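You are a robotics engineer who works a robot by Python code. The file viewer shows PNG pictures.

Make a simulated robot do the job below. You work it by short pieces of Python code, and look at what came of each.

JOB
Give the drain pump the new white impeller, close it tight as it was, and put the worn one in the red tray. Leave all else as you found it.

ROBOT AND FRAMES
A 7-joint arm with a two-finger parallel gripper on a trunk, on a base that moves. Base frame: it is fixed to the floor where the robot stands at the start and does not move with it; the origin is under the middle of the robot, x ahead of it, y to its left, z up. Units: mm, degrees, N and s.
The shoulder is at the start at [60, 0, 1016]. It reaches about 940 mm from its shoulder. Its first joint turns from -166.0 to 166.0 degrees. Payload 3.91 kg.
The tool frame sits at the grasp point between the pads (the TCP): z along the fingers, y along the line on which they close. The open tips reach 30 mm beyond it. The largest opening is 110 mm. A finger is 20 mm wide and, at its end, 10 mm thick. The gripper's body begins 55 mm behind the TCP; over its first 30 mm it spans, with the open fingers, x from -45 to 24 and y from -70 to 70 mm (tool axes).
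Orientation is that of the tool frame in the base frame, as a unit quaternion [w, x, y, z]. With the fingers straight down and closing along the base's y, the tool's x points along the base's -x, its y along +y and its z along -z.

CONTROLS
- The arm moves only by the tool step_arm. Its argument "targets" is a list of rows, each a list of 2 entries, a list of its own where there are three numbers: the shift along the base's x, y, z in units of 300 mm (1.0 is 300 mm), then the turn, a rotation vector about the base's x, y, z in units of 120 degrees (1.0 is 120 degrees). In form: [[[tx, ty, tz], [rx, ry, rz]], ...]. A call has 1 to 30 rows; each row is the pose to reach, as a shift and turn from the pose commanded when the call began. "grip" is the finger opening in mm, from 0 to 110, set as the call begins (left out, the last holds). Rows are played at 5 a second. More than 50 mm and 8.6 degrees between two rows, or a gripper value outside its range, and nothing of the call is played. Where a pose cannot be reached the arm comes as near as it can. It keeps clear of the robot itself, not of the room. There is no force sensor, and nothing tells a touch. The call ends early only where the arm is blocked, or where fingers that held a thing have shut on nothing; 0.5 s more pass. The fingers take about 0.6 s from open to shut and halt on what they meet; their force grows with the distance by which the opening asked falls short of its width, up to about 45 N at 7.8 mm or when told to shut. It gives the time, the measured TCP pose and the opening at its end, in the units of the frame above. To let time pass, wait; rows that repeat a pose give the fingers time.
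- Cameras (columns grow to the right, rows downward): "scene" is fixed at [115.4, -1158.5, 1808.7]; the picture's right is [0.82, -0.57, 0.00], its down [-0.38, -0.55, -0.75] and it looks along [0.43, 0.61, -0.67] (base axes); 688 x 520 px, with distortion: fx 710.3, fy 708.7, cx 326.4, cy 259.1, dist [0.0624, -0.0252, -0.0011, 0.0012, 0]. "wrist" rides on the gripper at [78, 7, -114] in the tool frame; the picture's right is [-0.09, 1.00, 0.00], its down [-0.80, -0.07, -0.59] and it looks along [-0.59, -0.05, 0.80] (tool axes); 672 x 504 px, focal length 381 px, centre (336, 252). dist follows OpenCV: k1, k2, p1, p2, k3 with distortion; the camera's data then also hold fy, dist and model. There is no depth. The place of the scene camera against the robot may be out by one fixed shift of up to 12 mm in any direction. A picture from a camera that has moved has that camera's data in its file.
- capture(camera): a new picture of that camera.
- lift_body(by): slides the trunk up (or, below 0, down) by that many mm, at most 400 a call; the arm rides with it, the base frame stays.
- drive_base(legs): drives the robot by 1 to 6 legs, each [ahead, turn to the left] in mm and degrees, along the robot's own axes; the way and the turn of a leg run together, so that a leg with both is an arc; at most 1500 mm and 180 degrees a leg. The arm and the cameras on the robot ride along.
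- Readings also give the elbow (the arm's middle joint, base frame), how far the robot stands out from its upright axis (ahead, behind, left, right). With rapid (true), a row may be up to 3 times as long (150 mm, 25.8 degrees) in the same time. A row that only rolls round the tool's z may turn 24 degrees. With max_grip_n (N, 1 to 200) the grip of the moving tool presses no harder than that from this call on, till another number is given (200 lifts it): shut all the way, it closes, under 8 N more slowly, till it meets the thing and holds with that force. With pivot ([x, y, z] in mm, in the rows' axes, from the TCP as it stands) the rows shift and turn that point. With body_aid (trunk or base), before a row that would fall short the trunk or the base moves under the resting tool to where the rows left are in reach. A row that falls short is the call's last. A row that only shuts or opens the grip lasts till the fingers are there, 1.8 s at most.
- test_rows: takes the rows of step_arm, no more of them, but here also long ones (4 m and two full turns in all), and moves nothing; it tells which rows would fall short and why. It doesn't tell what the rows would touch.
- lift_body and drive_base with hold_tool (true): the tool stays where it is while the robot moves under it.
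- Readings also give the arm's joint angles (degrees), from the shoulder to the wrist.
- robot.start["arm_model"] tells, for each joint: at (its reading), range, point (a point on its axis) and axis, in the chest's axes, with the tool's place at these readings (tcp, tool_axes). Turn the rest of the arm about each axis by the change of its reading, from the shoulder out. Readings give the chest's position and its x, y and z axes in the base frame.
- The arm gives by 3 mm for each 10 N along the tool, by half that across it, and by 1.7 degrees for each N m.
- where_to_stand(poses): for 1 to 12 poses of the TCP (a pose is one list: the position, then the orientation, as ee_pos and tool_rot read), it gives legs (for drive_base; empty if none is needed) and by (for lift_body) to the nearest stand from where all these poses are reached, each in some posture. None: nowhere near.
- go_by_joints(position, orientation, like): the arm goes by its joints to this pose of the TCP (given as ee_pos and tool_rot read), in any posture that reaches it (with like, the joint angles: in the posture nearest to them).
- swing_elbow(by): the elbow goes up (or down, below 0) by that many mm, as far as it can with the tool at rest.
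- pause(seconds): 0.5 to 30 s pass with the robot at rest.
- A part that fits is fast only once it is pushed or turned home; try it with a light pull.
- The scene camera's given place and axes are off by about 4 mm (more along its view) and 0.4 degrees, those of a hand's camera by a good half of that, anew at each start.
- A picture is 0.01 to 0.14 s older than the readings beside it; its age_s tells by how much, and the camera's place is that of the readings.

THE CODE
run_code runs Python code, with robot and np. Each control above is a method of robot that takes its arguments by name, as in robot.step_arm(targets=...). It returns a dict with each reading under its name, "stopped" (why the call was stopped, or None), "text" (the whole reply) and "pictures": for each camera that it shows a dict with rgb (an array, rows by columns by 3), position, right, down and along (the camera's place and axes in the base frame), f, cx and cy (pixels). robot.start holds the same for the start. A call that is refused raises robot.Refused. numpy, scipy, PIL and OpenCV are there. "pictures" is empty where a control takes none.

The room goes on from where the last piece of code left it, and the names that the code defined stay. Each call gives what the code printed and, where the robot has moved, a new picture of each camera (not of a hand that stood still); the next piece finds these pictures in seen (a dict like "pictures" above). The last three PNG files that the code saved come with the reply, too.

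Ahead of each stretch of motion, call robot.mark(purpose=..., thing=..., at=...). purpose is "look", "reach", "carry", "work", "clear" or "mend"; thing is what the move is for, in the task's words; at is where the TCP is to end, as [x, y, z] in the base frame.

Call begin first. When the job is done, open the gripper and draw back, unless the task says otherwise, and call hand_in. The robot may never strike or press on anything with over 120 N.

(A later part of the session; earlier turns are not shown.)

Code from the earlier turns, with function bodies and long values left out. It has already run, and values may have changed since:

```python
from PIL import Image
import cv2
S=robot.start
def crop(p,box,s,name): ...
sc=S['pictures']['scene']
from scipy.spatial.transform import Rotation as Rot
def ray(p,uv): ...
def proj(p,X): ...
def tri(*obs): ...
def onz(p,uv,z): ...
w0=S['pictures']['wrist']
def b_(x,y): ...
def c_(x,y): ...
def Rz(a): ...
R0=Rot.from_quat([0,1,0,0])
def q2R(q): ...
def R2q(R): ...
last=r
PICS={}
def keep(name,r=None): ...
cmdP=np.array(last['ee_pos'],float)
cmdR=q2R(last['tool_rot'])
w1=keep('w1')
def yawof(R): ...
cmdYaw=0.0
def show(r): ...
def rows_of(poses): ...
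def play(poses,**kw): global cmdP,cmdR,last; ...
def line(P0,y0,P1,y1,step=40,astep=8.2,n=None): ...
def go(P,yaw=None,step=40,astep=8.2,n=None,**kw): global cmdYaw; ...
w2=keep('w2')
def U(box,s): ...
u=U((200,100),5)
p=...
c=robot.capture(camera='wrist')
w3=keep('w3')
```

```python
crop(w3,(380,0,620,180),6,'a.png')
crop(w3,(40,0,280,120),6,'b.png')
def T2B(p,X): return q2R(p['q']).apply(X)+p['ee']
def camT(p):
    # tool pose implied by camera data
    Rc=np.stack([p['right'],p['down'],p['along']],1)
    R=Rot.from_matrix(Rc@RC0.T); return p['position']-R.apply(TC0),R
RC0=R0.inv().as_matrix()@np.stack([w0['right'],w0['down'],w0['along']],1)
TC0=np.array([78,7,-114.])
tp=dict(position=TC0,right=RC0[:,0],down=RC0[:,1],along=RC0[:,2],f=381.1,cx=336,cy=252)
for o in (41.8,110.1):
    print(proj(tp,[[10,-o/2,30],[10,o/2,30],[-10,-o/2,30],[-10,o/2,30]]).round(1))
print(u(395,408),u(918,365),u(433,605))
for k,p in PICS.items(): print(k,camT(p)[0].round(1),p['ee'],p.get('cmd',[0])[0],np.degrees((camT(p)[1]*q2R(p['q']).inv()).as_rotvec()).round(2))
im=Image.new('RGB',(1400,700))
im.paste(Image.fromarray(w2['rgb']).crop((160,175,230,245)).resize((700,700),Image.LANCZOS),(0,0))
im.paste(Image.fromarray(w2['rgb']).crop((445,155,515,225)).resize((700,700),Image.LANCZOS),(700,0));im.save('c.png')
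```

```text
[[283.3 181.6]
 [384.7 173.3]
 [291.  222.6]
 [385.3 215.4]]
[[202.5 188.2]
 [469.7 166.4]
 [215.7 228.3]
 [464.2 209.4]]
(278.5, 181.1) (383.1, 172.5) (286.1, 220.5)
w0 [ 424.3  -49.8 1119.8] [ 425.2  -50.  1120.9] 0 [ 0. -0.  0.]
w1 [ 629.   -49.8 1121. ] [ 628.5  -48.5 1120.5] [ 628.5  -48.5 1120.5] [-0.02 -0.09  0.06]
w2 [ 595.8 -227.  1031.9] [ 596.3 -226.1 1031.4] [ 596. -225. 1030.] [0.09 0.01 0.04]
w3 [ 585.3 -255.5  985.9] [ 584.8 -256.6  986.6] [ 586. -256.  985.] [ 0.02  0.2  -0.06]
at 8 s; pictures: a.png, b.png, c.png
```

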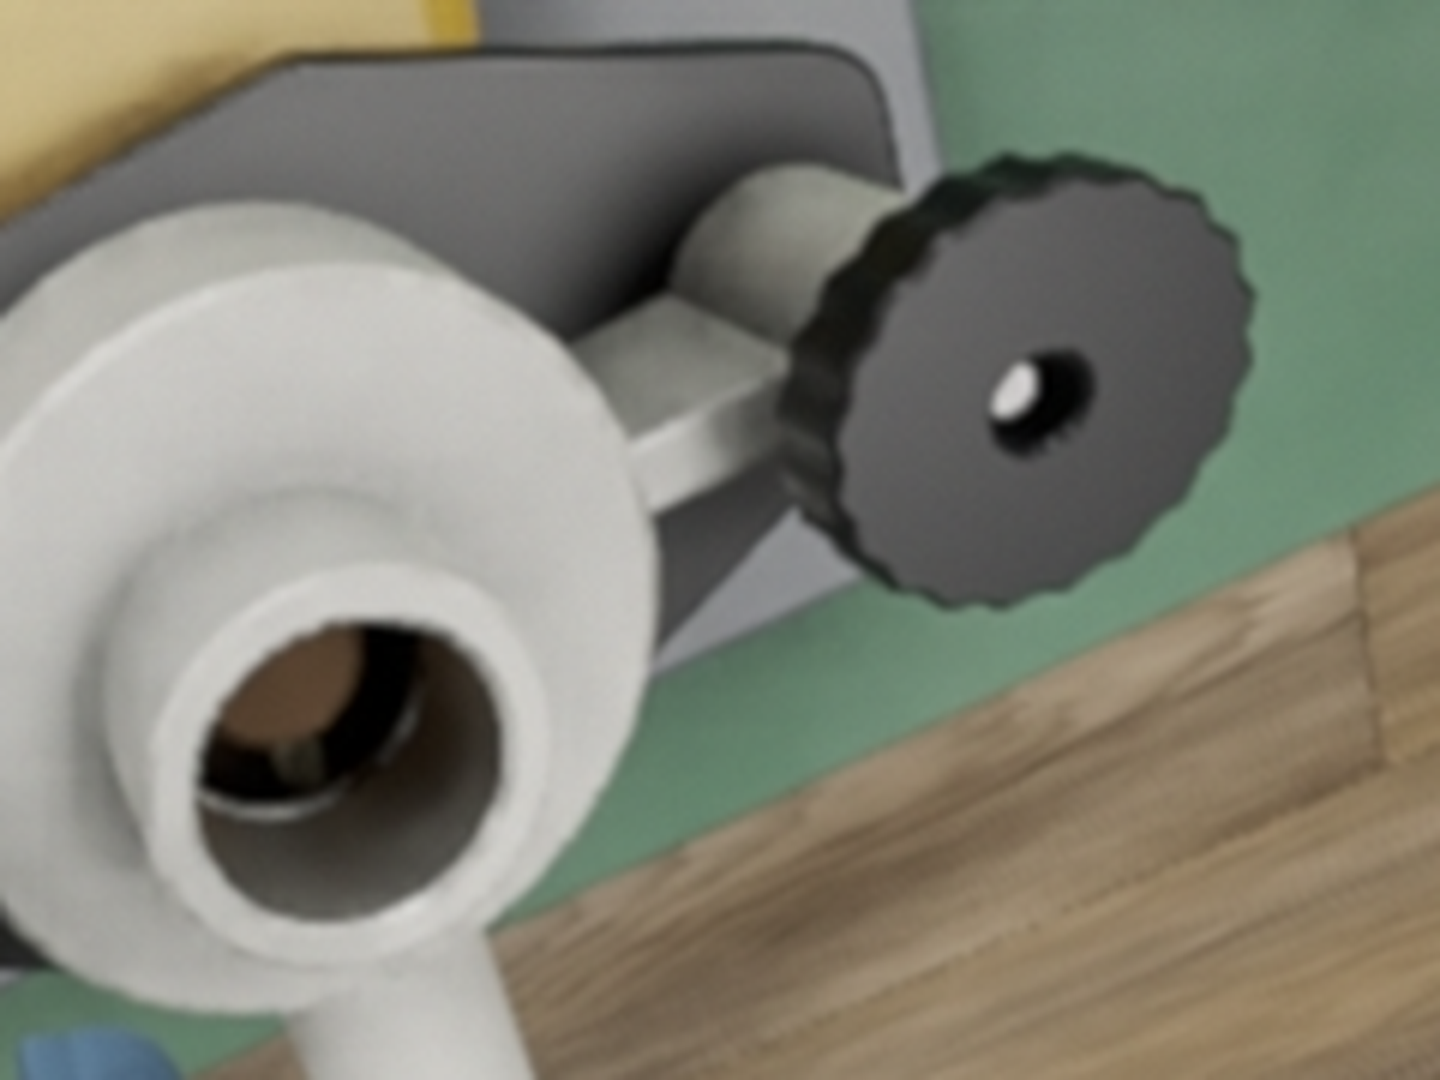

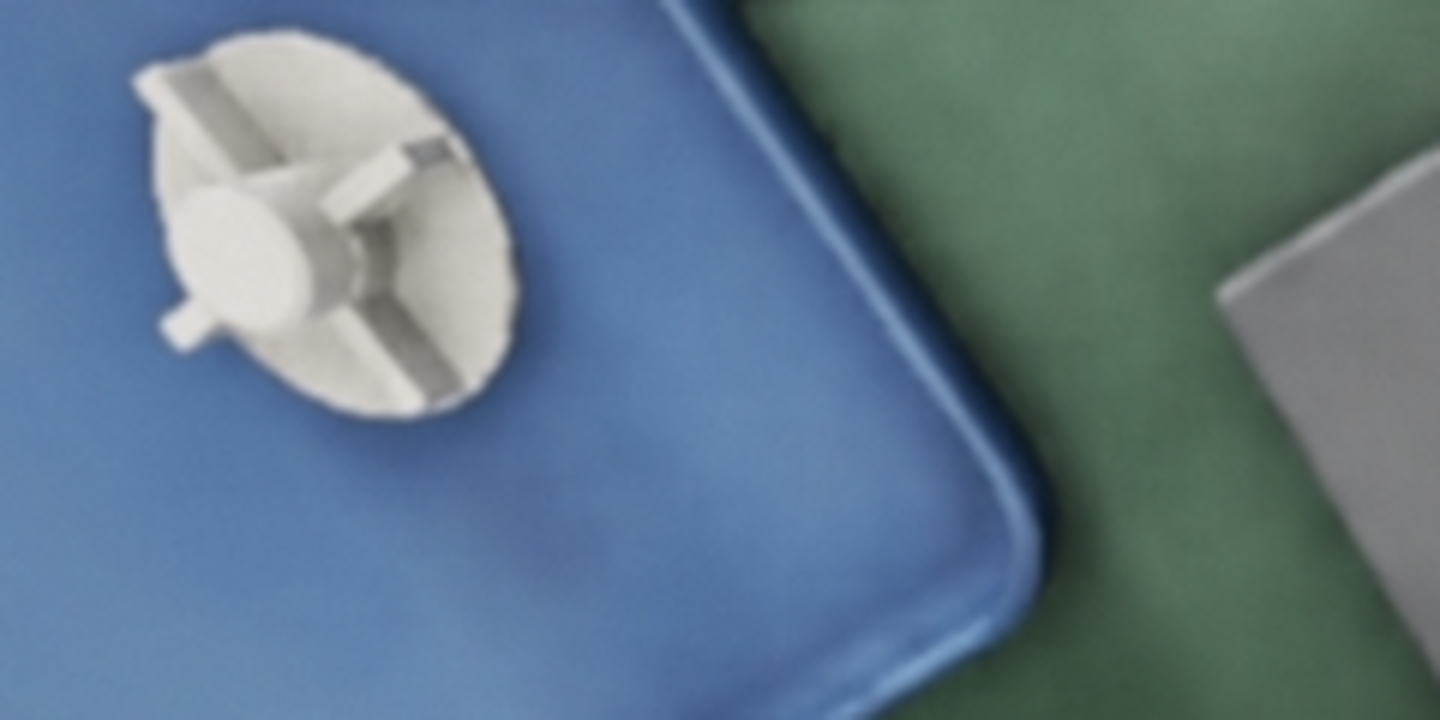

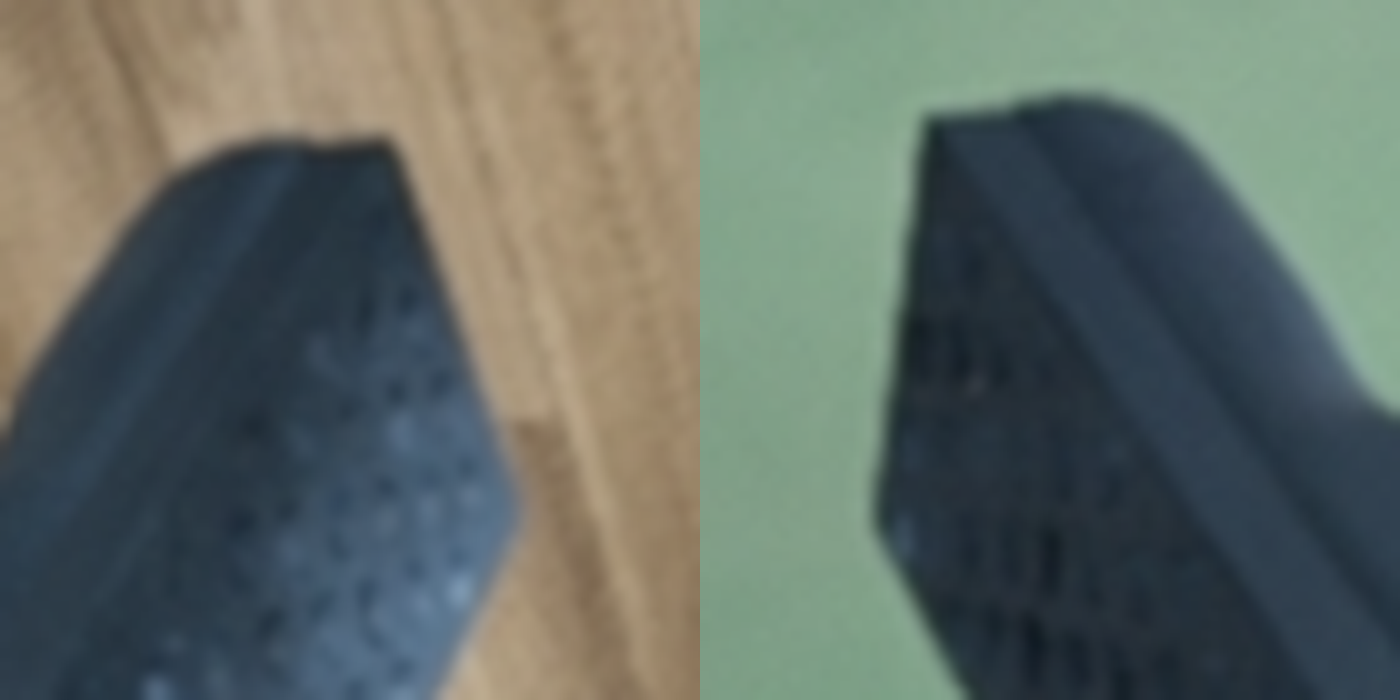

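```python
from scipy.optimize import least_squares
ua=U((380,0),6);ub=U((40,0),6);u7=U((0,0),7);u12=U((235,235),12)
OBS=[('nutL','w1',u7(305,447)),('nutL','w2',u(613,452)),('nutL','w3',u(671,367)),('nutL','sc',u12(319,181)),
('nutR','w0',c_(105,523)),('nutR','w3',ua(1042,403)),('nutR','sc',u12(636,551)),
('inlet','w2',u(636,803)),('inlet','w3',ua(349,768)),('inlet','sc',u12(470,330)),
('imp','w0',c_(1046,541)),('imp','w1',(262,148.5)),('imp','w3',ub(240,258)),('imp','sc',b_(430,403)),
('c3','w0',c_(785,412)),('c3','w1',u7(1235,705)),('c3','w2',(396.5,75.5)),('c3','w3',ub(1218,300)),
('c2','w0',c_(701,94)),('c2','w2',(252,82)),('c2','sc',b_(118,755)),
('c1','w0',c_(120,122)),('c1','w2',u(402,782)),('c1','sc',b_(378,1098)),
('c4','w2',u(942,762)),('c4','sc',b_(706,947)),
('tri','w0',c_(409,119)),('tri','w2',u(352,413)),('tri','sc',u12(198,1040))]
FING=[([10,-55.05,30],(198.7,188.3)),([-10,-55.05,30],(211.9,226.0)),([10,55.05,30],(466.9,166.1)),([-10,55.05,30],(461.8,207.0)),([10,-20.9,30],(278.5,181.1)),([10,20.9,30],(383.1,172.5)),([-10,-20.9,30],(286.1,220.5))]
def toolpose(p):
    t,R=camT(p);R2=q2R(p['q'])
    return (t+p['ee'])/2,Rot.from_rotvec((R*R2.inv()).as_rotvec()/2)*R2
def mkcam(t,R,m):
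    Rc=R.as_matrix()@Rot.from_rotvec(np.radians(m[3:6])).as_matrix()@RC0
    return dict(position=t+R.apply(TC0+m[:3]),right=Rc[:,0],down=Rc[:,1],along=Rc[:,2],f=381.1,cx=335.5,cy=251.5)
def mksc(m):
    d=dict(sc);R=Rot.from_rotvec(np.radians(m[3:]));d['position']=sc['position']+m[:3]
    for k in('right','down','along'): d[k]=R.apply(sc[k])
    return d
def fproj(p,X):
    if 'dist' in p: return proj(p,X)[0]
    X=np.array(X)-p['position'];z=X@p['along']
    return np.array([p['cx']+p['f']*(X@p['right'])/z,p['cy']+p['f']*(X@p['down'])/z])
def BA(fw=1.5,verbose=True,extra=None):
    global CAM,PT,MOUNT,TP
    pn=sorted({o[0] for o in OBS});cn=sorted({o[1] for o in OBS}-{'sc'})
    tp0={c:toolpose(PICS[c]) for c in cn}
    X0=[tri(*[((sc if c=='sc' else PICS[c]),uv) for n,c,uv in OBS if n==k])[0] for k in pn]
    def unpack(x):
        cams={'sc':mksc(x[6:12])};tps={}
        for i,c in enumerate(cn):
            d=x[12+6*i:18+6*i];t,R=tp0[c];tps[c]=(t+d[:3],Rot.from_rotvec(np.radians(d[3:]))*R)
            cams[c]=mkcam(*tps[c],x[:6])
        return cams,dict(zip(pn,x[12+6*len(cn):].reshape(-1,3))),tps
    def res(x):
        cams,P,_=unpack(x)
        r=[(fproj(cams[c],P[n])-uv)/0.5 for n,c,uv in OBS]
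        tc=mkcam(np.zeros(3),Rot.identity(),x[:6])
        r+=[(fproj(tc,X)-uv)/fw for X,uv in FING]
        r+=[x[:3]/2,x[3:6]/.25,x[6:9]/8,x[9:12]/.4]
        for i in range(len(cn)): r+=[x[12+6*i:15+6*i]/.5,x[15+6*i:18+6*i]/.08]
        if extra: r+=[np.atleast_1d(extra(P))]
        return np.concatenate(r)
    s=least_squares(res,np.concatenate([np.zeros(12+6*len(cn)),np.ravel(X0)]),loss='soft_l1',f_scale=2)
    CAM,PT,TP=unpack(s.x);MOUNT=s.x[:6]
    sd=np.sqrt(np.diag(np.linalg.inv(s.jac.T@s.jac)))
    if verbose:
        print('mount',s.x[:6].round(2),sd[:6].round(2),'scene',s.x[6:12].round(2))
        for i,c in enumerate(cn): print(c,s.x[12+6*i:18+6*i].round(2),TP[c][0].round(1),(TP[c][0]-PICS[c]['cmd'][0]).round(1) if 'cmd' in PICS[c] else '')
        for i,k in enumerate(pn): print(k,PT[k].round(1),sd[12+6*len(cn)+3*i:][:3].round(1),[round(float(np.linalg.norm(fproj(CAM[c],PT[n])-uv)),1) for n,c,uv in OBS if n==k])
        tc=mkcam(np.zeros(3),Rot.identity(),MOUNT);print([(fproj(tc,X)-uv).round(1).tolist() for X,uv in FING])
BA(100);BA(1.5)
def overlay(p,cam,box,s,name,circles=(),pts=()):
    im=np.array(Image.fromarray(p['rgb']).crop(box).resize(((box[2]-box[0])*s,(box[3]-box[1])*s),Image.LANCZOS))
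    f=lambda X:((proj(cam,X)+.5-np.array(box[:2]))*s)
    for C,rad in circles:
        a=np.linspace(0,2*np.pi,49);X=np.array(C)+rad*np.stack([np.cos(a),np.sin(a),0*a],1)
        for q in f(X): cv2.circle(im,tuple(int(round(v)) for v in q),2,(255,0,0),-1)
    for X in pts: cv2.drawMarker(im,tuple(int(round(v)) for v in f(X)[0]),(0,255,0),cv2.MARKER_CROSS,12,1)
    Image.fromarray(im).save(name)
Z=np.array([0,0,1.])
overlay(w3,CAM['w3'],(290,0,620,220),4,'a.png',[(PT['nutL'],13),(PT['nutR'],13),(PT['nutR']-10*Z,13),(PT['nutL']-10*Z,13),(PT['inlet'],14),(PT['inlet']-24*Z,29),(PT['nutR']-58*Z,9)])
overlay(sc,CAM['sc'],(235,235,325,335),12,'b.png',[(PT['nutL'],13),(PT['nutR'],13),(PT['nutR']-10*Z,13),(PT['nutL']-10*Z,13),(PT['inlet'],14),(PT['inlet']-24*Z,29),(PT['nutR']-58*Z,9)])
```

```text
mount [ 0.63  0.94 -0.18 -0.02 -0.08 -0.07] [0.8  0.72 1.97 0.12 0.12 0.16] scene [-3.32  2.29 -2.94  0.02 -0.09  0.08]
w0 [ 0.15  0.04  0.37 -0.02 -0.05  0.01] [ 424.9  -49.9 1120.7] 
w1 [-0.19 -0.05  0.   -0.    0.02 -0.  ] [ 628.6  -49.2 1120.8] [ 0.1 -0.7  0.3]
w2 [ 0.06  0.01 -0.17  0.02 -0.    0.01] [ 596.1 -226.6 1031.5] [ 0.1 -1.6  1.5]
w3 [-0.01 -0.   -0.17 -0.02  0.01 -0.01] [ 585.  -256.1  986.1] [-1.  -0.1  1.1]
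c1 [ 522.  -393.6  811.8] [0.8 1.  2.6] [0.3, 0.2, 0.3]
c2 [ 529.1 -215.7  810.4] [0.5 0.5 2.6] [0.0, 0.0, 0.1]
c3 [ 647.2 -220.3  812.7] [0.5 0.5 2.6] [0.3, 0.1, 0.2, 0.1]
c4 [ 640.  -398.8  811.2] [0.9 1.1 2.6] [0.0, 0.1]
imp [ 702.3 -136.4  826.6] [0.7 0.6 2.5] [0.5, 0.2, 0.1, 0.3]
inlet [ 584.5 -307.1  938.4] [0.5 0.6 2.3] [0.2, 0.2, 0.2]
nutL [ 586.2 -256.8  932.3] [0.4 0.5 2.2] [0.1, 0.1, 0.2, 0.4]
nutR [ 582.  -356.8  932.1] [0.7 0.8 2.3] [0.1, 0.0, 0.2]
tri [ 527.9 -304.5  813.8] [0.6 0.7 2.6] [0.1, 0.1, 0.1]
[[1.3, 0.0], [1.3, 2.2], [-0.7, 0.8], [-0.9, 2.7], [2.0, 0.8], [-1.6, 1.2], [2.2, 2.1]]
mount [-0.22  1.21  0.04  0.03 -0.02 -0.01] [0.51 0.46 0.66 0.1  0.11 0.14] scene [-3.08  4.12 -3.15  0.   -0.06  0.03]
w0 [ 0.2   0.03  0.36 -0.02 -0.06  0.01] [ 424.9  -49.9 1120.7] 
w1 [-0.38 -0.17  0.07 -0.02  0.04 -0.02] [ 628.4  -49.3 1120.8] [-0.1 -0.8  0.3]
w2 [-0.02  0.18 -0.16  0.03 -0.    0.01] [ 596.  -226.4 1031.5] [ 0.  -1.4  1.5]
w3 [ 0.19 -0.06 -0.24 -0.02  0.01 -0.01] [ 585.2 -256.1  986. ] [-0.8 -0.1  1. ]
c1 [ 521.8 -393.2  812.3] [0.8 0.9 1.5] [0.2, 0.2, 0.3]
c2 [ 529.1 -215.7  811. ] [0.5 0.5 1.5] [0.1, 0.0, 0.0]
c3 [ 647.  -220.4  813.2] [0.5 0.5 1.5] [0.3, 0.1, 0.1, 0.1]
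c4 [ 639.6 -398.5  811.6] [0.9 1.1 1.6] [0.0, 0.0]
imp [ 702.  -136.6  827. ] [0.6 0.6 1.4] [0.5, 0.3, 0.1, 0.3]
inlet [ 584.4 -306.9  938.9] [0.5 0.5 1. ] [0.2, 0.1, 0.2]
nutL [ 586.2 -256.8  932.7] [0.4 0.4 0.9] [0.2, 0.2, 0.3, 0.3]
nutR [ 581.8 -356.4  932.5] [0.6 0.7 1.1] [0.1, 0.0, 0.2]
tri [ 527.8 -304.3  814.3] [0.6 0.7 1.5] [0.1, 0.1, 0.1]
[[0.5, -1.0], [0.6, 1.4], [-0.5, -0.6], [-0.7, 1.6], [1.5, -0.4], [-1.7, -0.1], [1.7, 1.2]]
at 8 s; pictures: a.png, b.png
```

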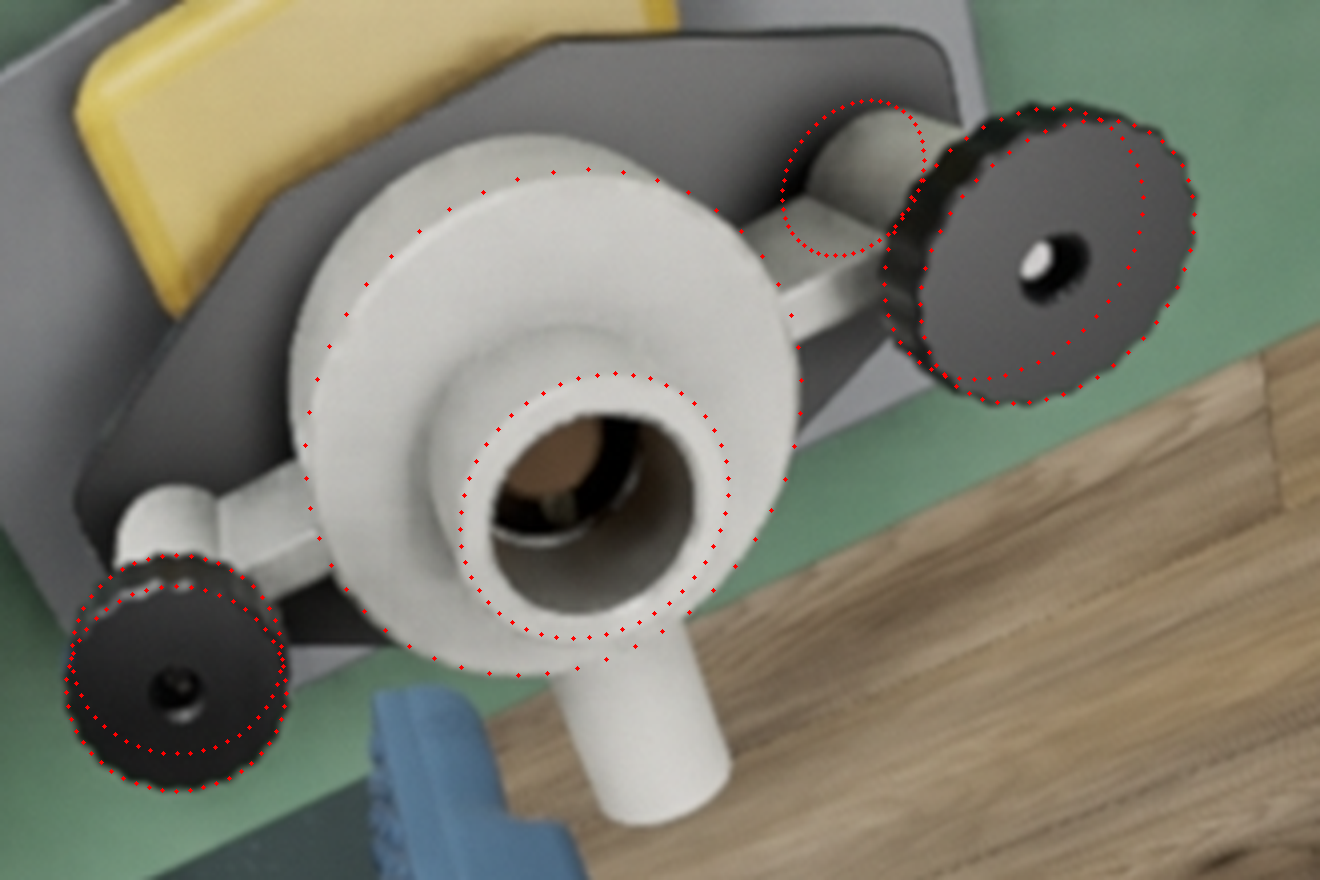

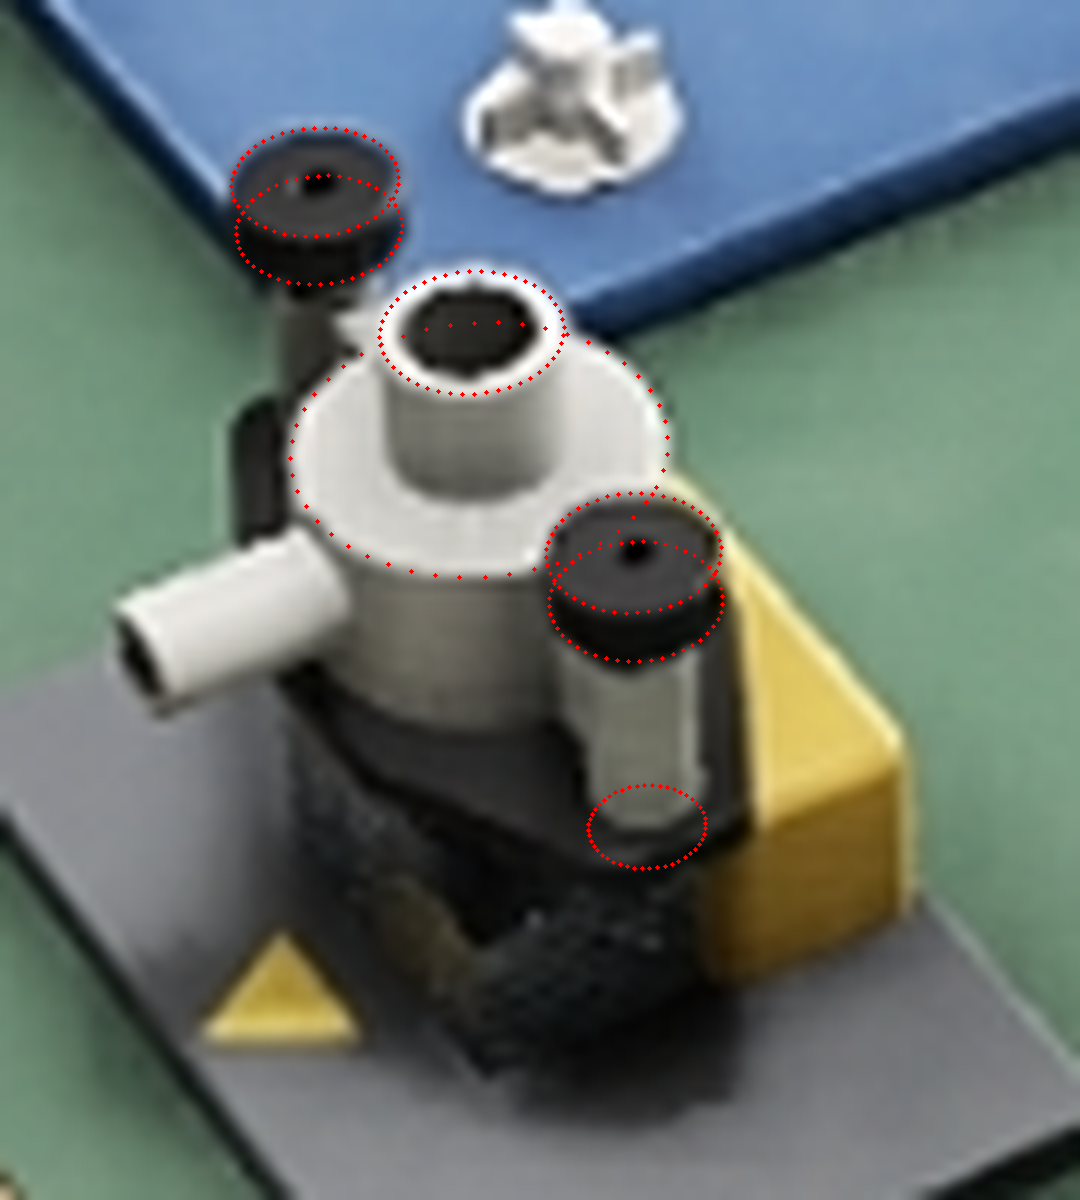

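```python
OFF=np.array([-0.5,-0.5,1.0])
NL=np.array([586.3,-256.8,951.0]);NR=np.array([582.0,-356.7,951.0])
go(NL-OFF,-210,step=15)
w4=keep('w4')
go(cmdP,n=1,grip=0)
w5=keep('w5')
def cam_of(p): return mkcam(*toolpose(p),MOUNT)
overlay(w4,cam_of(w4),(250,140,430,290),6,'a.png',[(PT['nutL'],13),(PT['nutL'],3)])
overlay(w5,cam_of(w5),(250,140,430,290),6,'b.png',[(PT['nutL'],13),(PT['nutL'],3)])
print(toolpose(w4)[0],toolpose(w5)[0])
```

```text
t 9.0 pos [587.5, -258.1, 948.9] err [ 0.7 -1.8 -1.1] yaw 150.1 rot err [ 0.1 -0.   0.1] open 41.8 j [11.9, 17.4, -30.9, 119.0, 12.4, 46.5, 159.8]  
t 9.7 pos [587.8, -257.8, 948.7] err [ 1.  -1.5 -1.3] yaw 150.1 rot err [ 0.1 -0.   0.1] open 25.7 j [11.9, 17.5, -30.9, 119.0, 12.5, 46.5, 159.8]  
[ 586.77080632 -257.50383976  949.72202324] [ 587.0801967  -257.24126011  949.52175228]
at 10 s; pictures: scene, wrist, a.png, b.png
```

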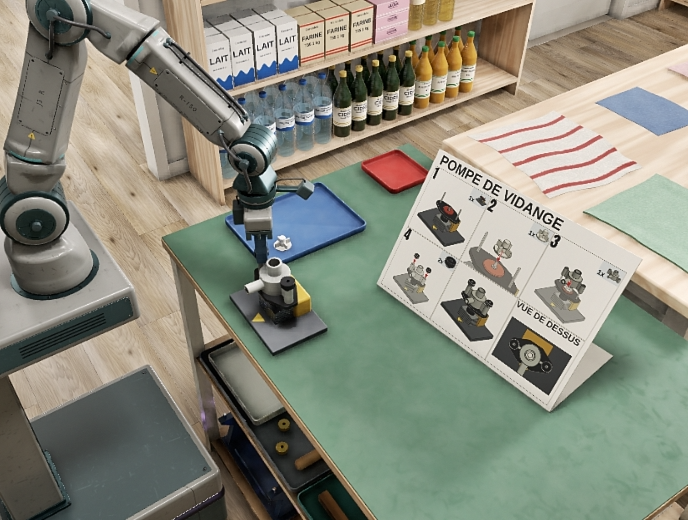

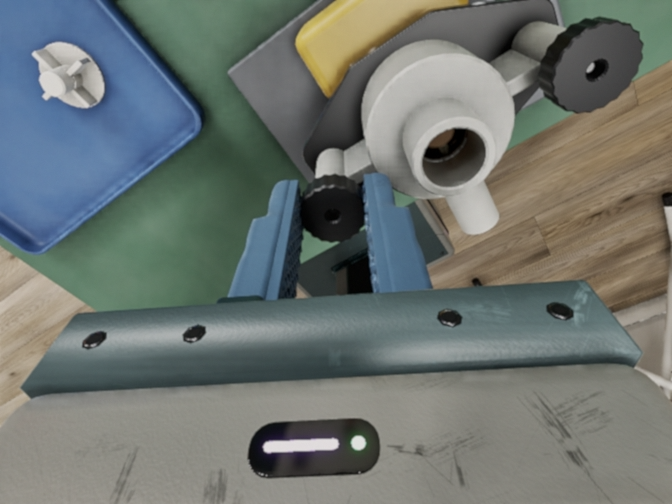

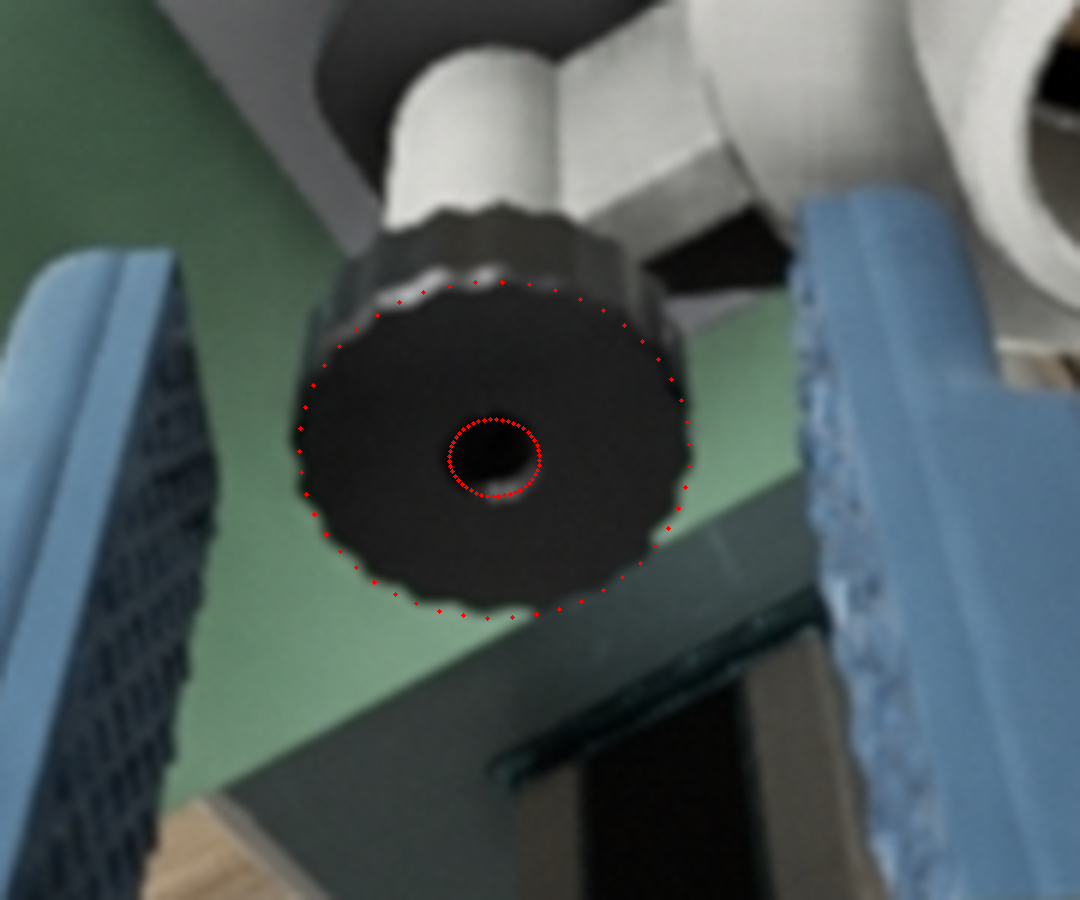

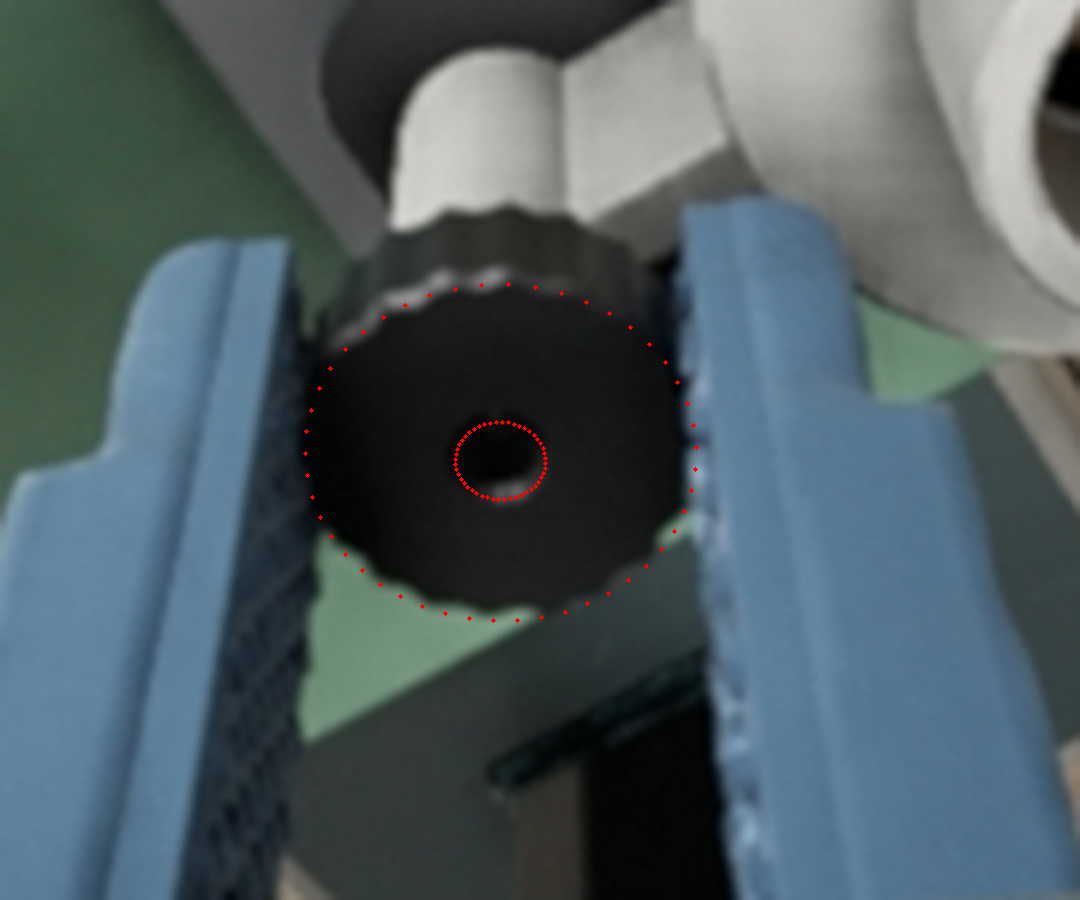

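```python
robot.mark(purpose="work",thing="left thumb nut: unscrew",at=[586,-257,953])
go(cmdP+[0,0,0.2],-186,astep=8.1)
w6=keep('w6')
overlay(w6,cam_of(w6),(200,0,672,290),3,'a.png',[(PT['nutL'],13),(PT['nutL'],3),(PT['nutR'],13),(PT['inlet'],14)],[PT['c3']])
print(toolpose(w6)[0],camT(w6)[0])
```

```text
t 10.7 pos [588.0, -257.6, 948.8] err [ 1.2 -1.3 -1.4] yaw 173.9 rot err [ 0.1 -0.1 -0.1] open 25.7 j [15.6, 16.9, -26.5, 119.0, 10.6, 46.4, 137.6]  
[ 587.29939667 -256.71198255  949.55135745] [ 586.59879334 -255.8239651   950.30271491]
at 11 s; pictures: scene, wrist, a.png
```

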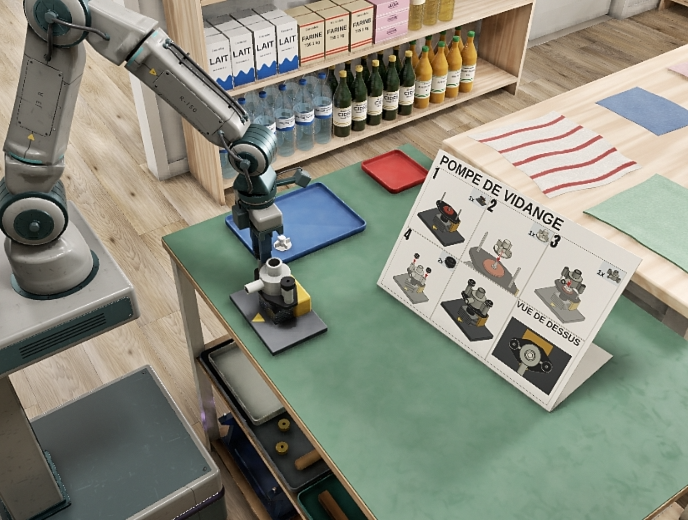

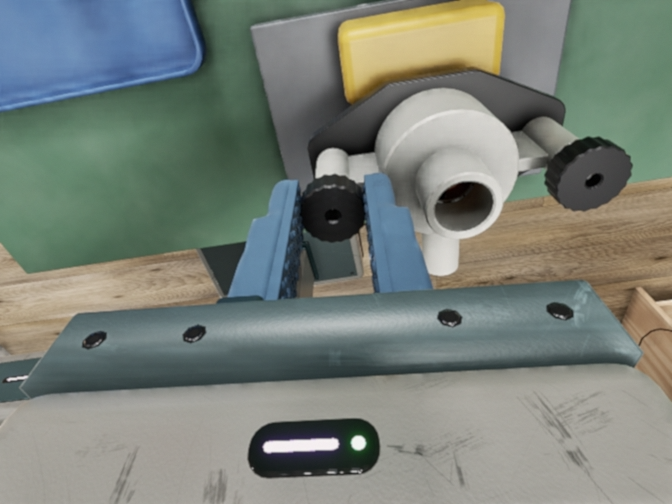

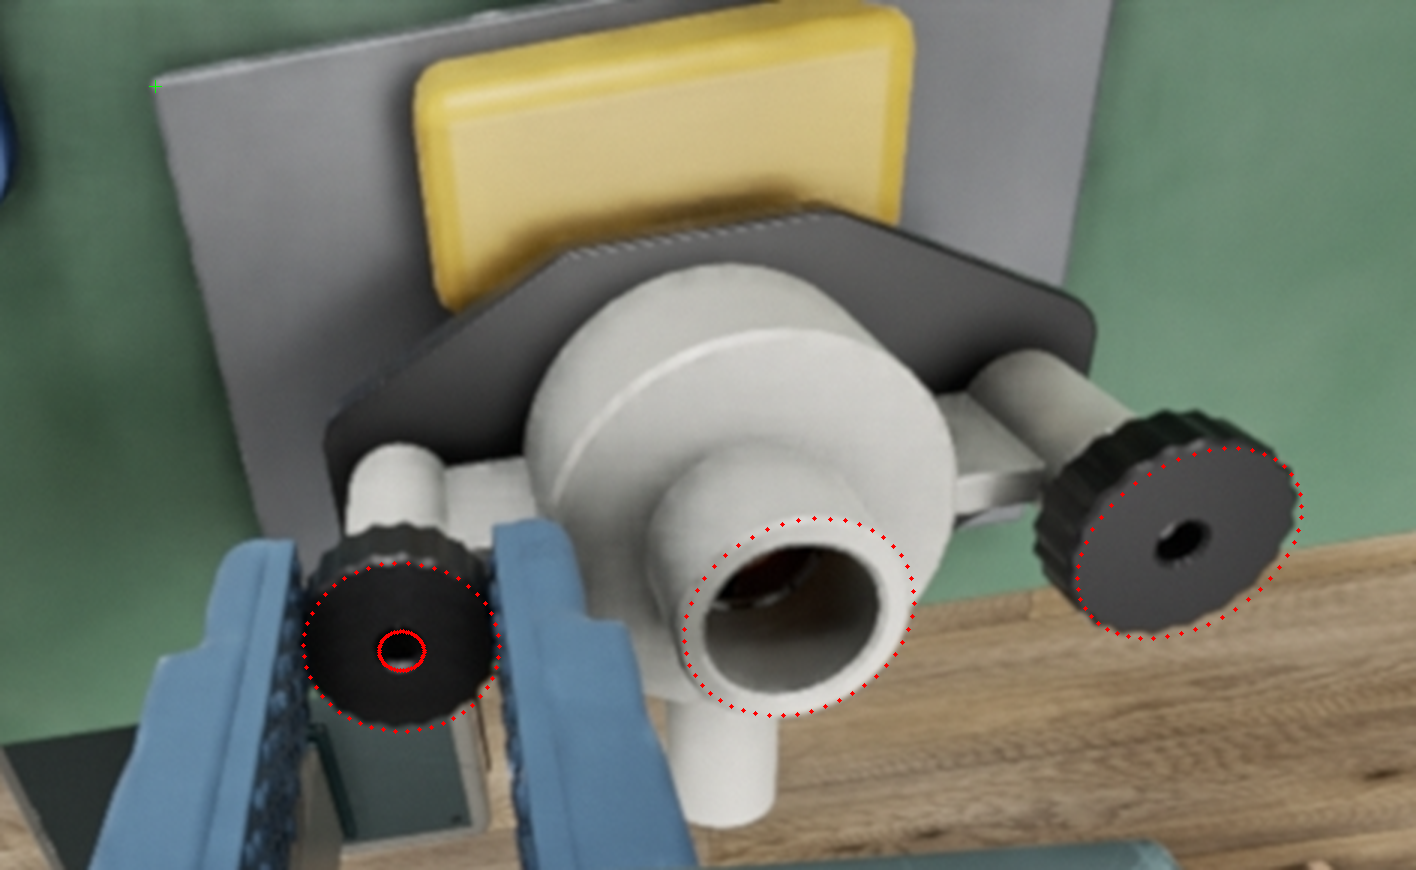

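```python
ps=line(cmdP,cmdYaw,cmdP+[0,0,2.0],120,astep=23)
print(robot.test_rows(targets=rows_of(ps))['text'])
try:
    go(cmdP+[0,0,2.0],120,astep=23)
except robot.Refused as e:
    print('refused',e)
w7=keep('w7')
overlay(w7,cam_of(w7),(100,0,572,290),3,'a.png',[(PT['nutL'],13),(PT['nutL'],3),(PT['nutR'],13),(PT['inlet'],14)],[PT['c3'],PT['c1'],PT['c2'],PT['c4'],PT['tri']])
print(toolpose(w7)[0],camT(w7)[0])
```

```text
would fall short: row 9, 10, 11, 12 (row 9: joint 6, 7 at its end (1 is at the shoulder); short by 2.0 mm and 70.0 degrees; another posture of the arm reaches the last pose; with body_aid the robot looks for a place from which the rows are in reach)
t 13.9 pos [587.6, -258.0, 949.4] err [ 0.8 -1.7 -2.8] yaw 119.9 rot err [-0.2 -0.  -0.1] open 25.7 j [63.9, 17.0, 29.1, 119.2, -11.3, 46.3, -147.9]  
[ 587.34559043 -257.74556912  950.07376383] [ 587.09118086 -257.49113823  950.74752766]
at 14 s; pictures: scene, wrist, a.png
```

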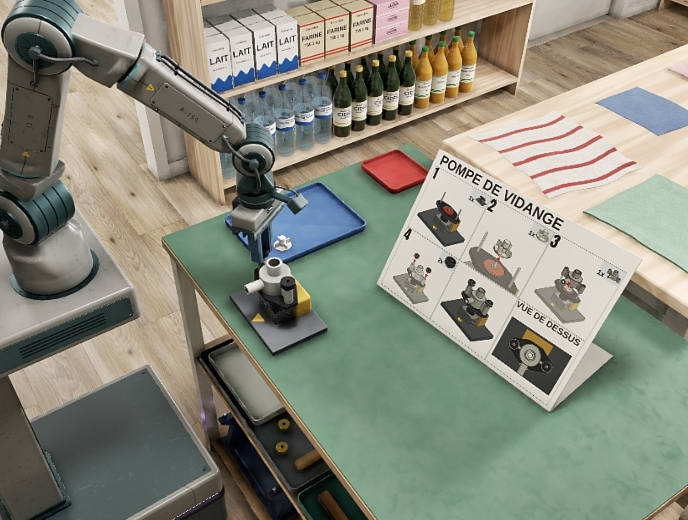

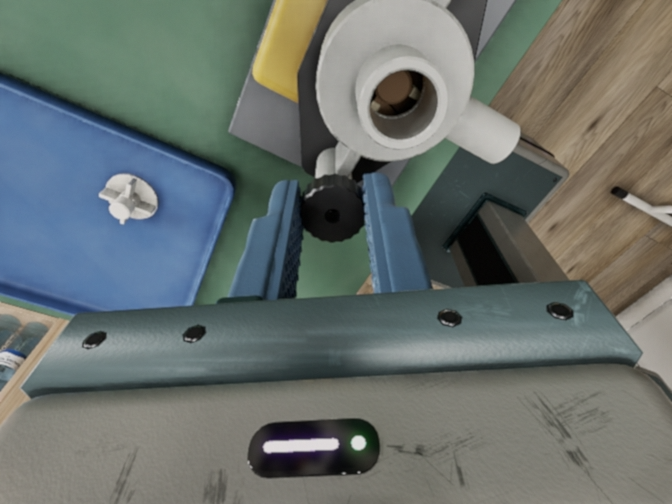

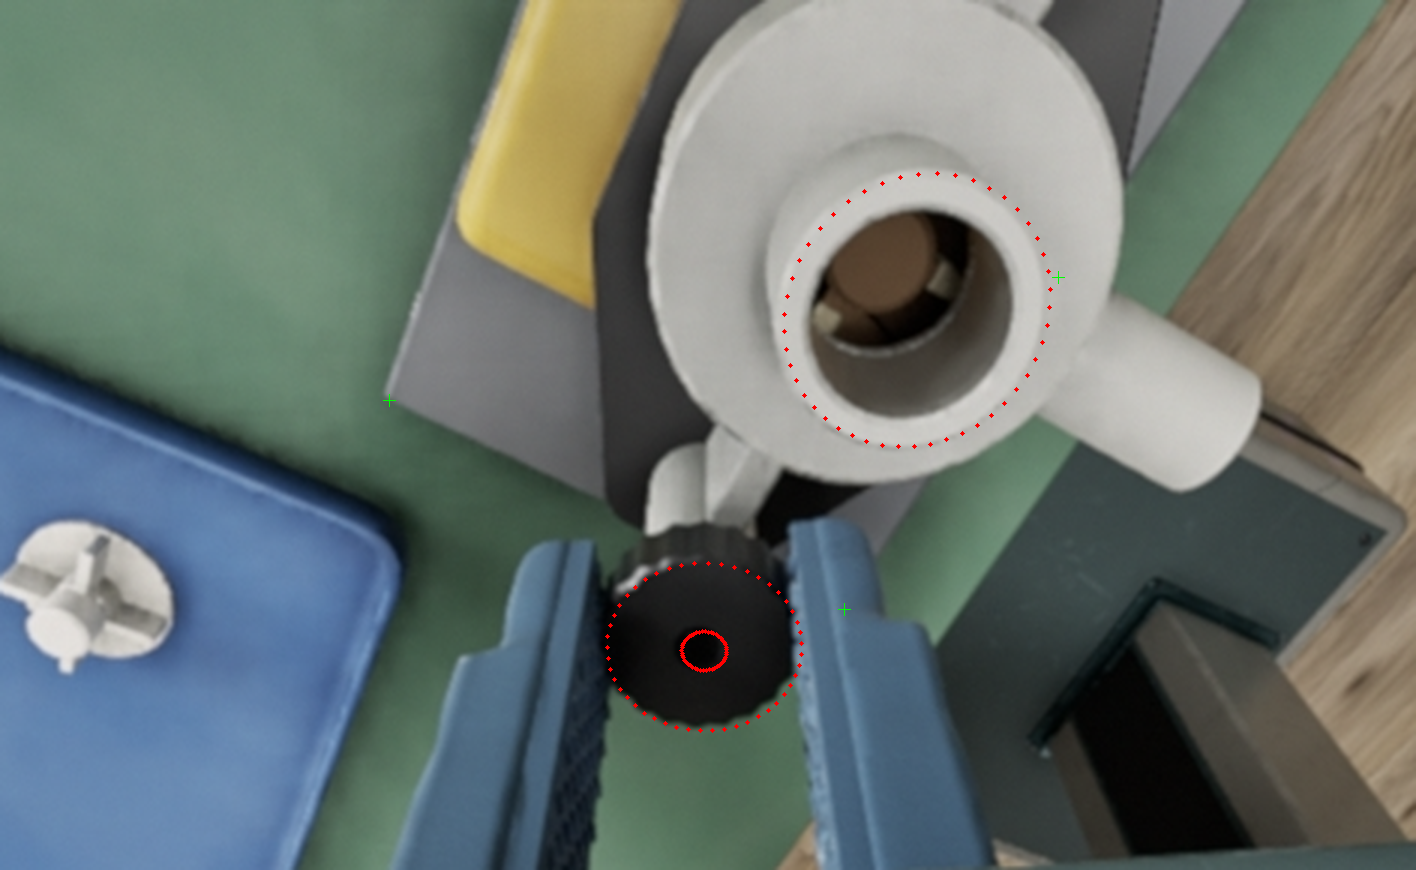

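```python
def playY(wps,**kw):
    # wps: list of (P,yaw) rows, yaw unwrapped
    global cmdP,cmdR,cmdYaw,last
    rows=[[list(map(float,(np.array(P)-cmdP)/300)),[0.0,0.0,float(y-cmdYaw)/120]] for P,y in wps]
    t=robot.test_rows(targets=rows)['text']
    if not t.startswith('every row'): raise RuntimeError(t)
    r=robot.step_arm(targets=rows,**kw)
    cmdP=np.array(wps[-1][0],float);cmdYaw=float(wps[-1][1]);cmdR=Rz(cmdYaw)*R0;last=r;show(r)
    if r['stopped']: raise RuntimeError(r['text'])
    return r
def lineY(P0,y0,P1,y1,step=40,astep=8.2,n=None):
    P0=np.array(P0,float);P1=np.array(P1,float)
    n=n or max(1,int(np.ceil(max(np.linalg.norm(P1-P0)/step,abs(y1-y0)/astep))))
    return [(P0+(P1-P0)*i/n,y0+(y1-y0)*i/n) for i in range(1,n+1)]
def go(P,yaw=None,step=40,astep=8.2,n=None,**kw):
    yaw=cmdYaw if yaw is None else yaw
    return playY(lineY(cmdP,cmdYaw,P,yaw,step,astep,n),**kw)
def grip(g,**kw): return go(cmdP,n=1,grip=g,**kw)
def unscrew_stroke(tag,xy,z0,ya,yb,lift=3.2):
    grip(34)
    go([xy[0],xy[1],z0],ya,astep=23.5)
    grip(0)
    a=keep(tag+'a')
    go([xy[0],xy[1],z0+lift],yb,astep=23.5)
    b=keep(tag+'b')
    dz=toolpose(b)[0][2]-toolpose(a)[0][2]
    print(tag,'rise',round(dz,2),toolpose(a)[0].round(1),toolpose(b)[0].round(1))
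    return dz
XYL=(586.5,-256.5)
turnL=330
dz=unscrew_stroke('L2',XYL,951.0,-215,135);turnL+=350
p=PICS['L2b']
overlay(p,cam_of(p),(200,0,572,290),3,'a.png',[(PT['nutL']+2*Z,13),(PT['inlet'],14)],[PT['c3']])
```

```text
t 14.4 pos [586.5, -259.0, 953.2] err [-0.3 -2.7  1. ] yaw 120.1 rot err [-0.  -0.3  0.1] open 33.9 j [63.9, 16.9, 29.2, 119.0, -11.2, 46.5, -148.2]  
t 17.9 pos [585.9, -258.8, 950.9] err [-0.6 -2.3 -0.1] yaw 144.7 rot err [ 0.3  0.  -0.3] open 33.9 j [11.0, 17.5, -32.1, 118.8, 12.9, 47.1, 164.5]  
t 18.4 pos [587.3, -257.1, 951.5] err [ 0.8 -0.6  0.5] yaw 145.0 rot err [ 0.2 -0.1 -0. ] open 25.7 j [11.1, 17.5, -31.9, 118.8, 13.0, 47.1, 164.1]  
t 21.8 pos [587.4, -257.4, 953.0] err [ 0.9 -0.9 -1.2] yaw 135.1 rot err [ 0.1 -0.1  0.1] open 25.6 j [65.9, 17.0, 31.4, 119.1, -11.8, 46.7, -162.5]  
L2 rise 1.19 [ 586.9 -256.9  951.8] [ 587.1 -257.3  953. ]
at 22 s; pictures: scene, wrist, a.png
```

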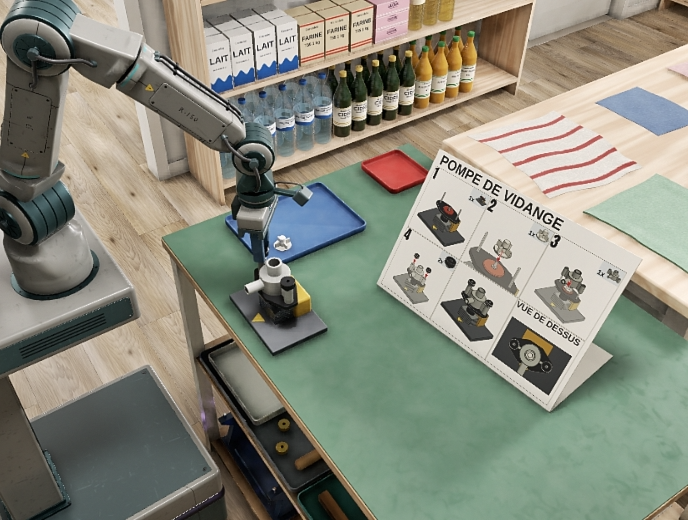

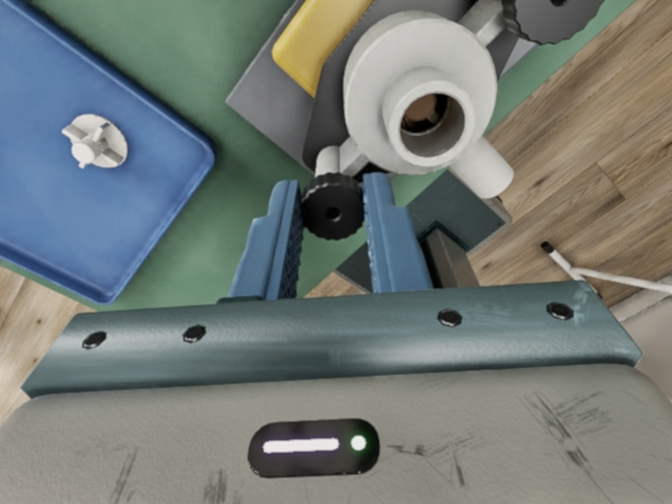

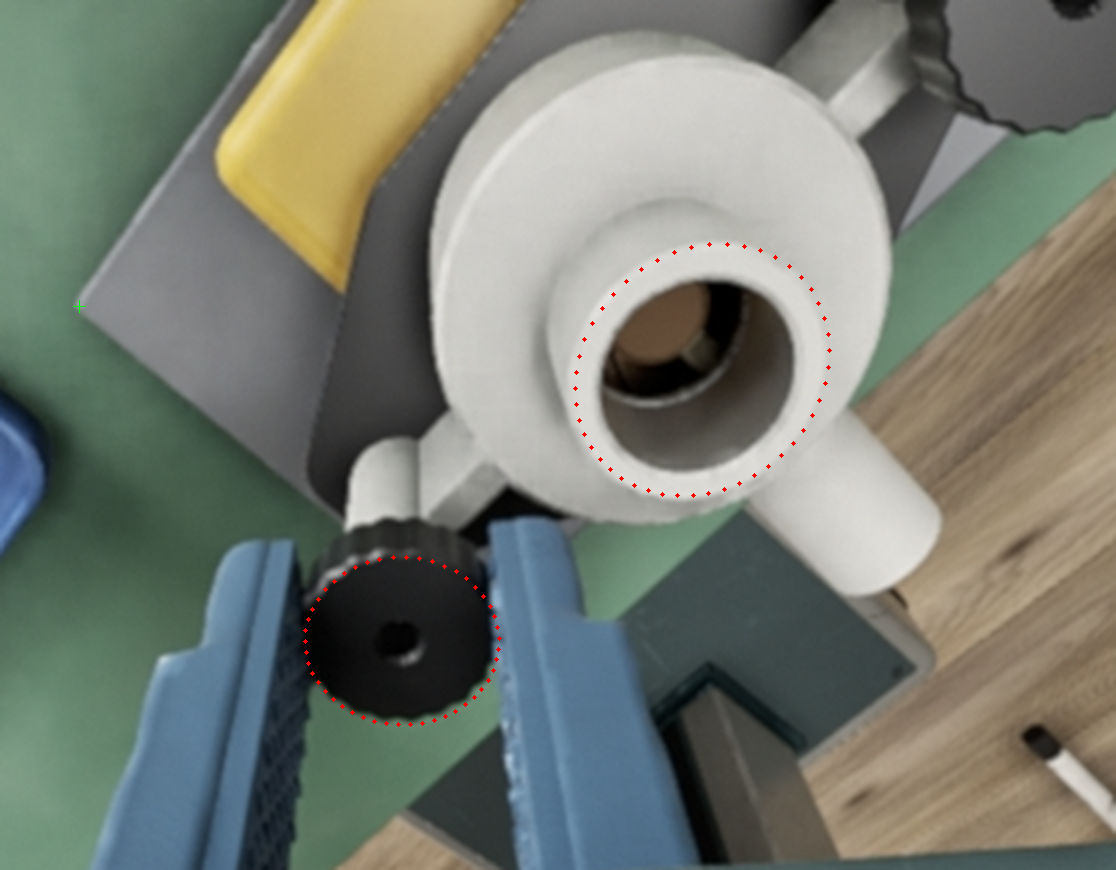

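```python
XYL=(587.0,-256.0)
for i in (3,4):
    dz=unscrew_stroke('L%d'%i,XYL,948.7+i,-215,135);turnL+=350
    p=PICS['L%db'%i]
    if dz>1.8 or dz<0.4: break
overlay(p,cam_of(p),(200,0,572,290),3,'a.png',[(PT['nutL']+i*Z,13),(PT['inlet'],14)],[PT['c3']])
```

```text
t 22.6 pos [585.7, -257.5, 954.8] err [-0.8 -1.   0.6] yaw 135.2 rot err [ 0.1 -0.1  0.2] open 33.5 j [65.9, 16.8, 31.4, 119.0, -11.6, 47.0, -162.8]  
t 26.2 pos [585.4, -257.0, 950.6] err [-1.6 -1.  -1.1] yaw 145.0 rot err [ 0.  -0.3 -0. ] open 33.5 j [12.6, 17.0, -30.1, 119.1, 12.0, 46.6, 165.1]  
t 26.7 pos [585.9, -256.5, 950.3] err [-1.1 -0.5 -1.4] yaw 144.7 rot err [ 0.  -0.3 -0.3] open 25.5 j [12.4, 17.0, -30.1, 119.1, 11.9, 46.6, 165.4]  
t 30.3 pos [585.9, -256.5, 951.1] err [-1.1 -0.5 -3.8] yaw 135.2 rot err [-0.  -0.1  0.2] open 25.5 j [64.6, 16.9, 30.0, 119.1, -11.4, 46.7, -163.0]  
L3 rise 0.98 [ 585.9 -256.8  950.7] [ 586.3 -256.4  951.7]
t 31.0 pos [587.3, -258.6, 956.5] err [ 0.3 -2.6  1.6] yaw 135.0 rot err [-0. -0. -0.] open 34.4 j [64.6, 16.8, 30.0, 118.6, -11.2, 47.3, -162.9]  
t 34.8 pos [588.7, -256.1, 953.1] err [ 1.7 -0.1  0.4] yaw 145.0 rot err [-0.3  0.1 -0. ] open 34.4 j [12.0, 17.0, -30.4, 118.9, 11.4, 46.9, 166.0]  
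t 35.3 pos [587.0, -257.5, 953.4] err [ 0.  -1.5  0.7] yaw 144.8 rot err [-0.2  0.1 -0.2] open 25.2 j [12.1, 17.0, -30.4, 118.9, 11.6, 47.0, 165.8]  
t 38.8 pos [587.6, -257.6, 954.1] err [ 0.6 -1.6 -1.8] yaw 134.8 rot err [ 0.   0.1 -0.2] open 25.2 j [65.8, 17.0, 31.4, 118.8, -11.9, 47.2, -162.3]  
L4 rise -0.07 [ 586.4 -257.2  953.5] [ 586.8 -257.2  953.5]
at 39 s; pictures: scene, wrist, a.png
```

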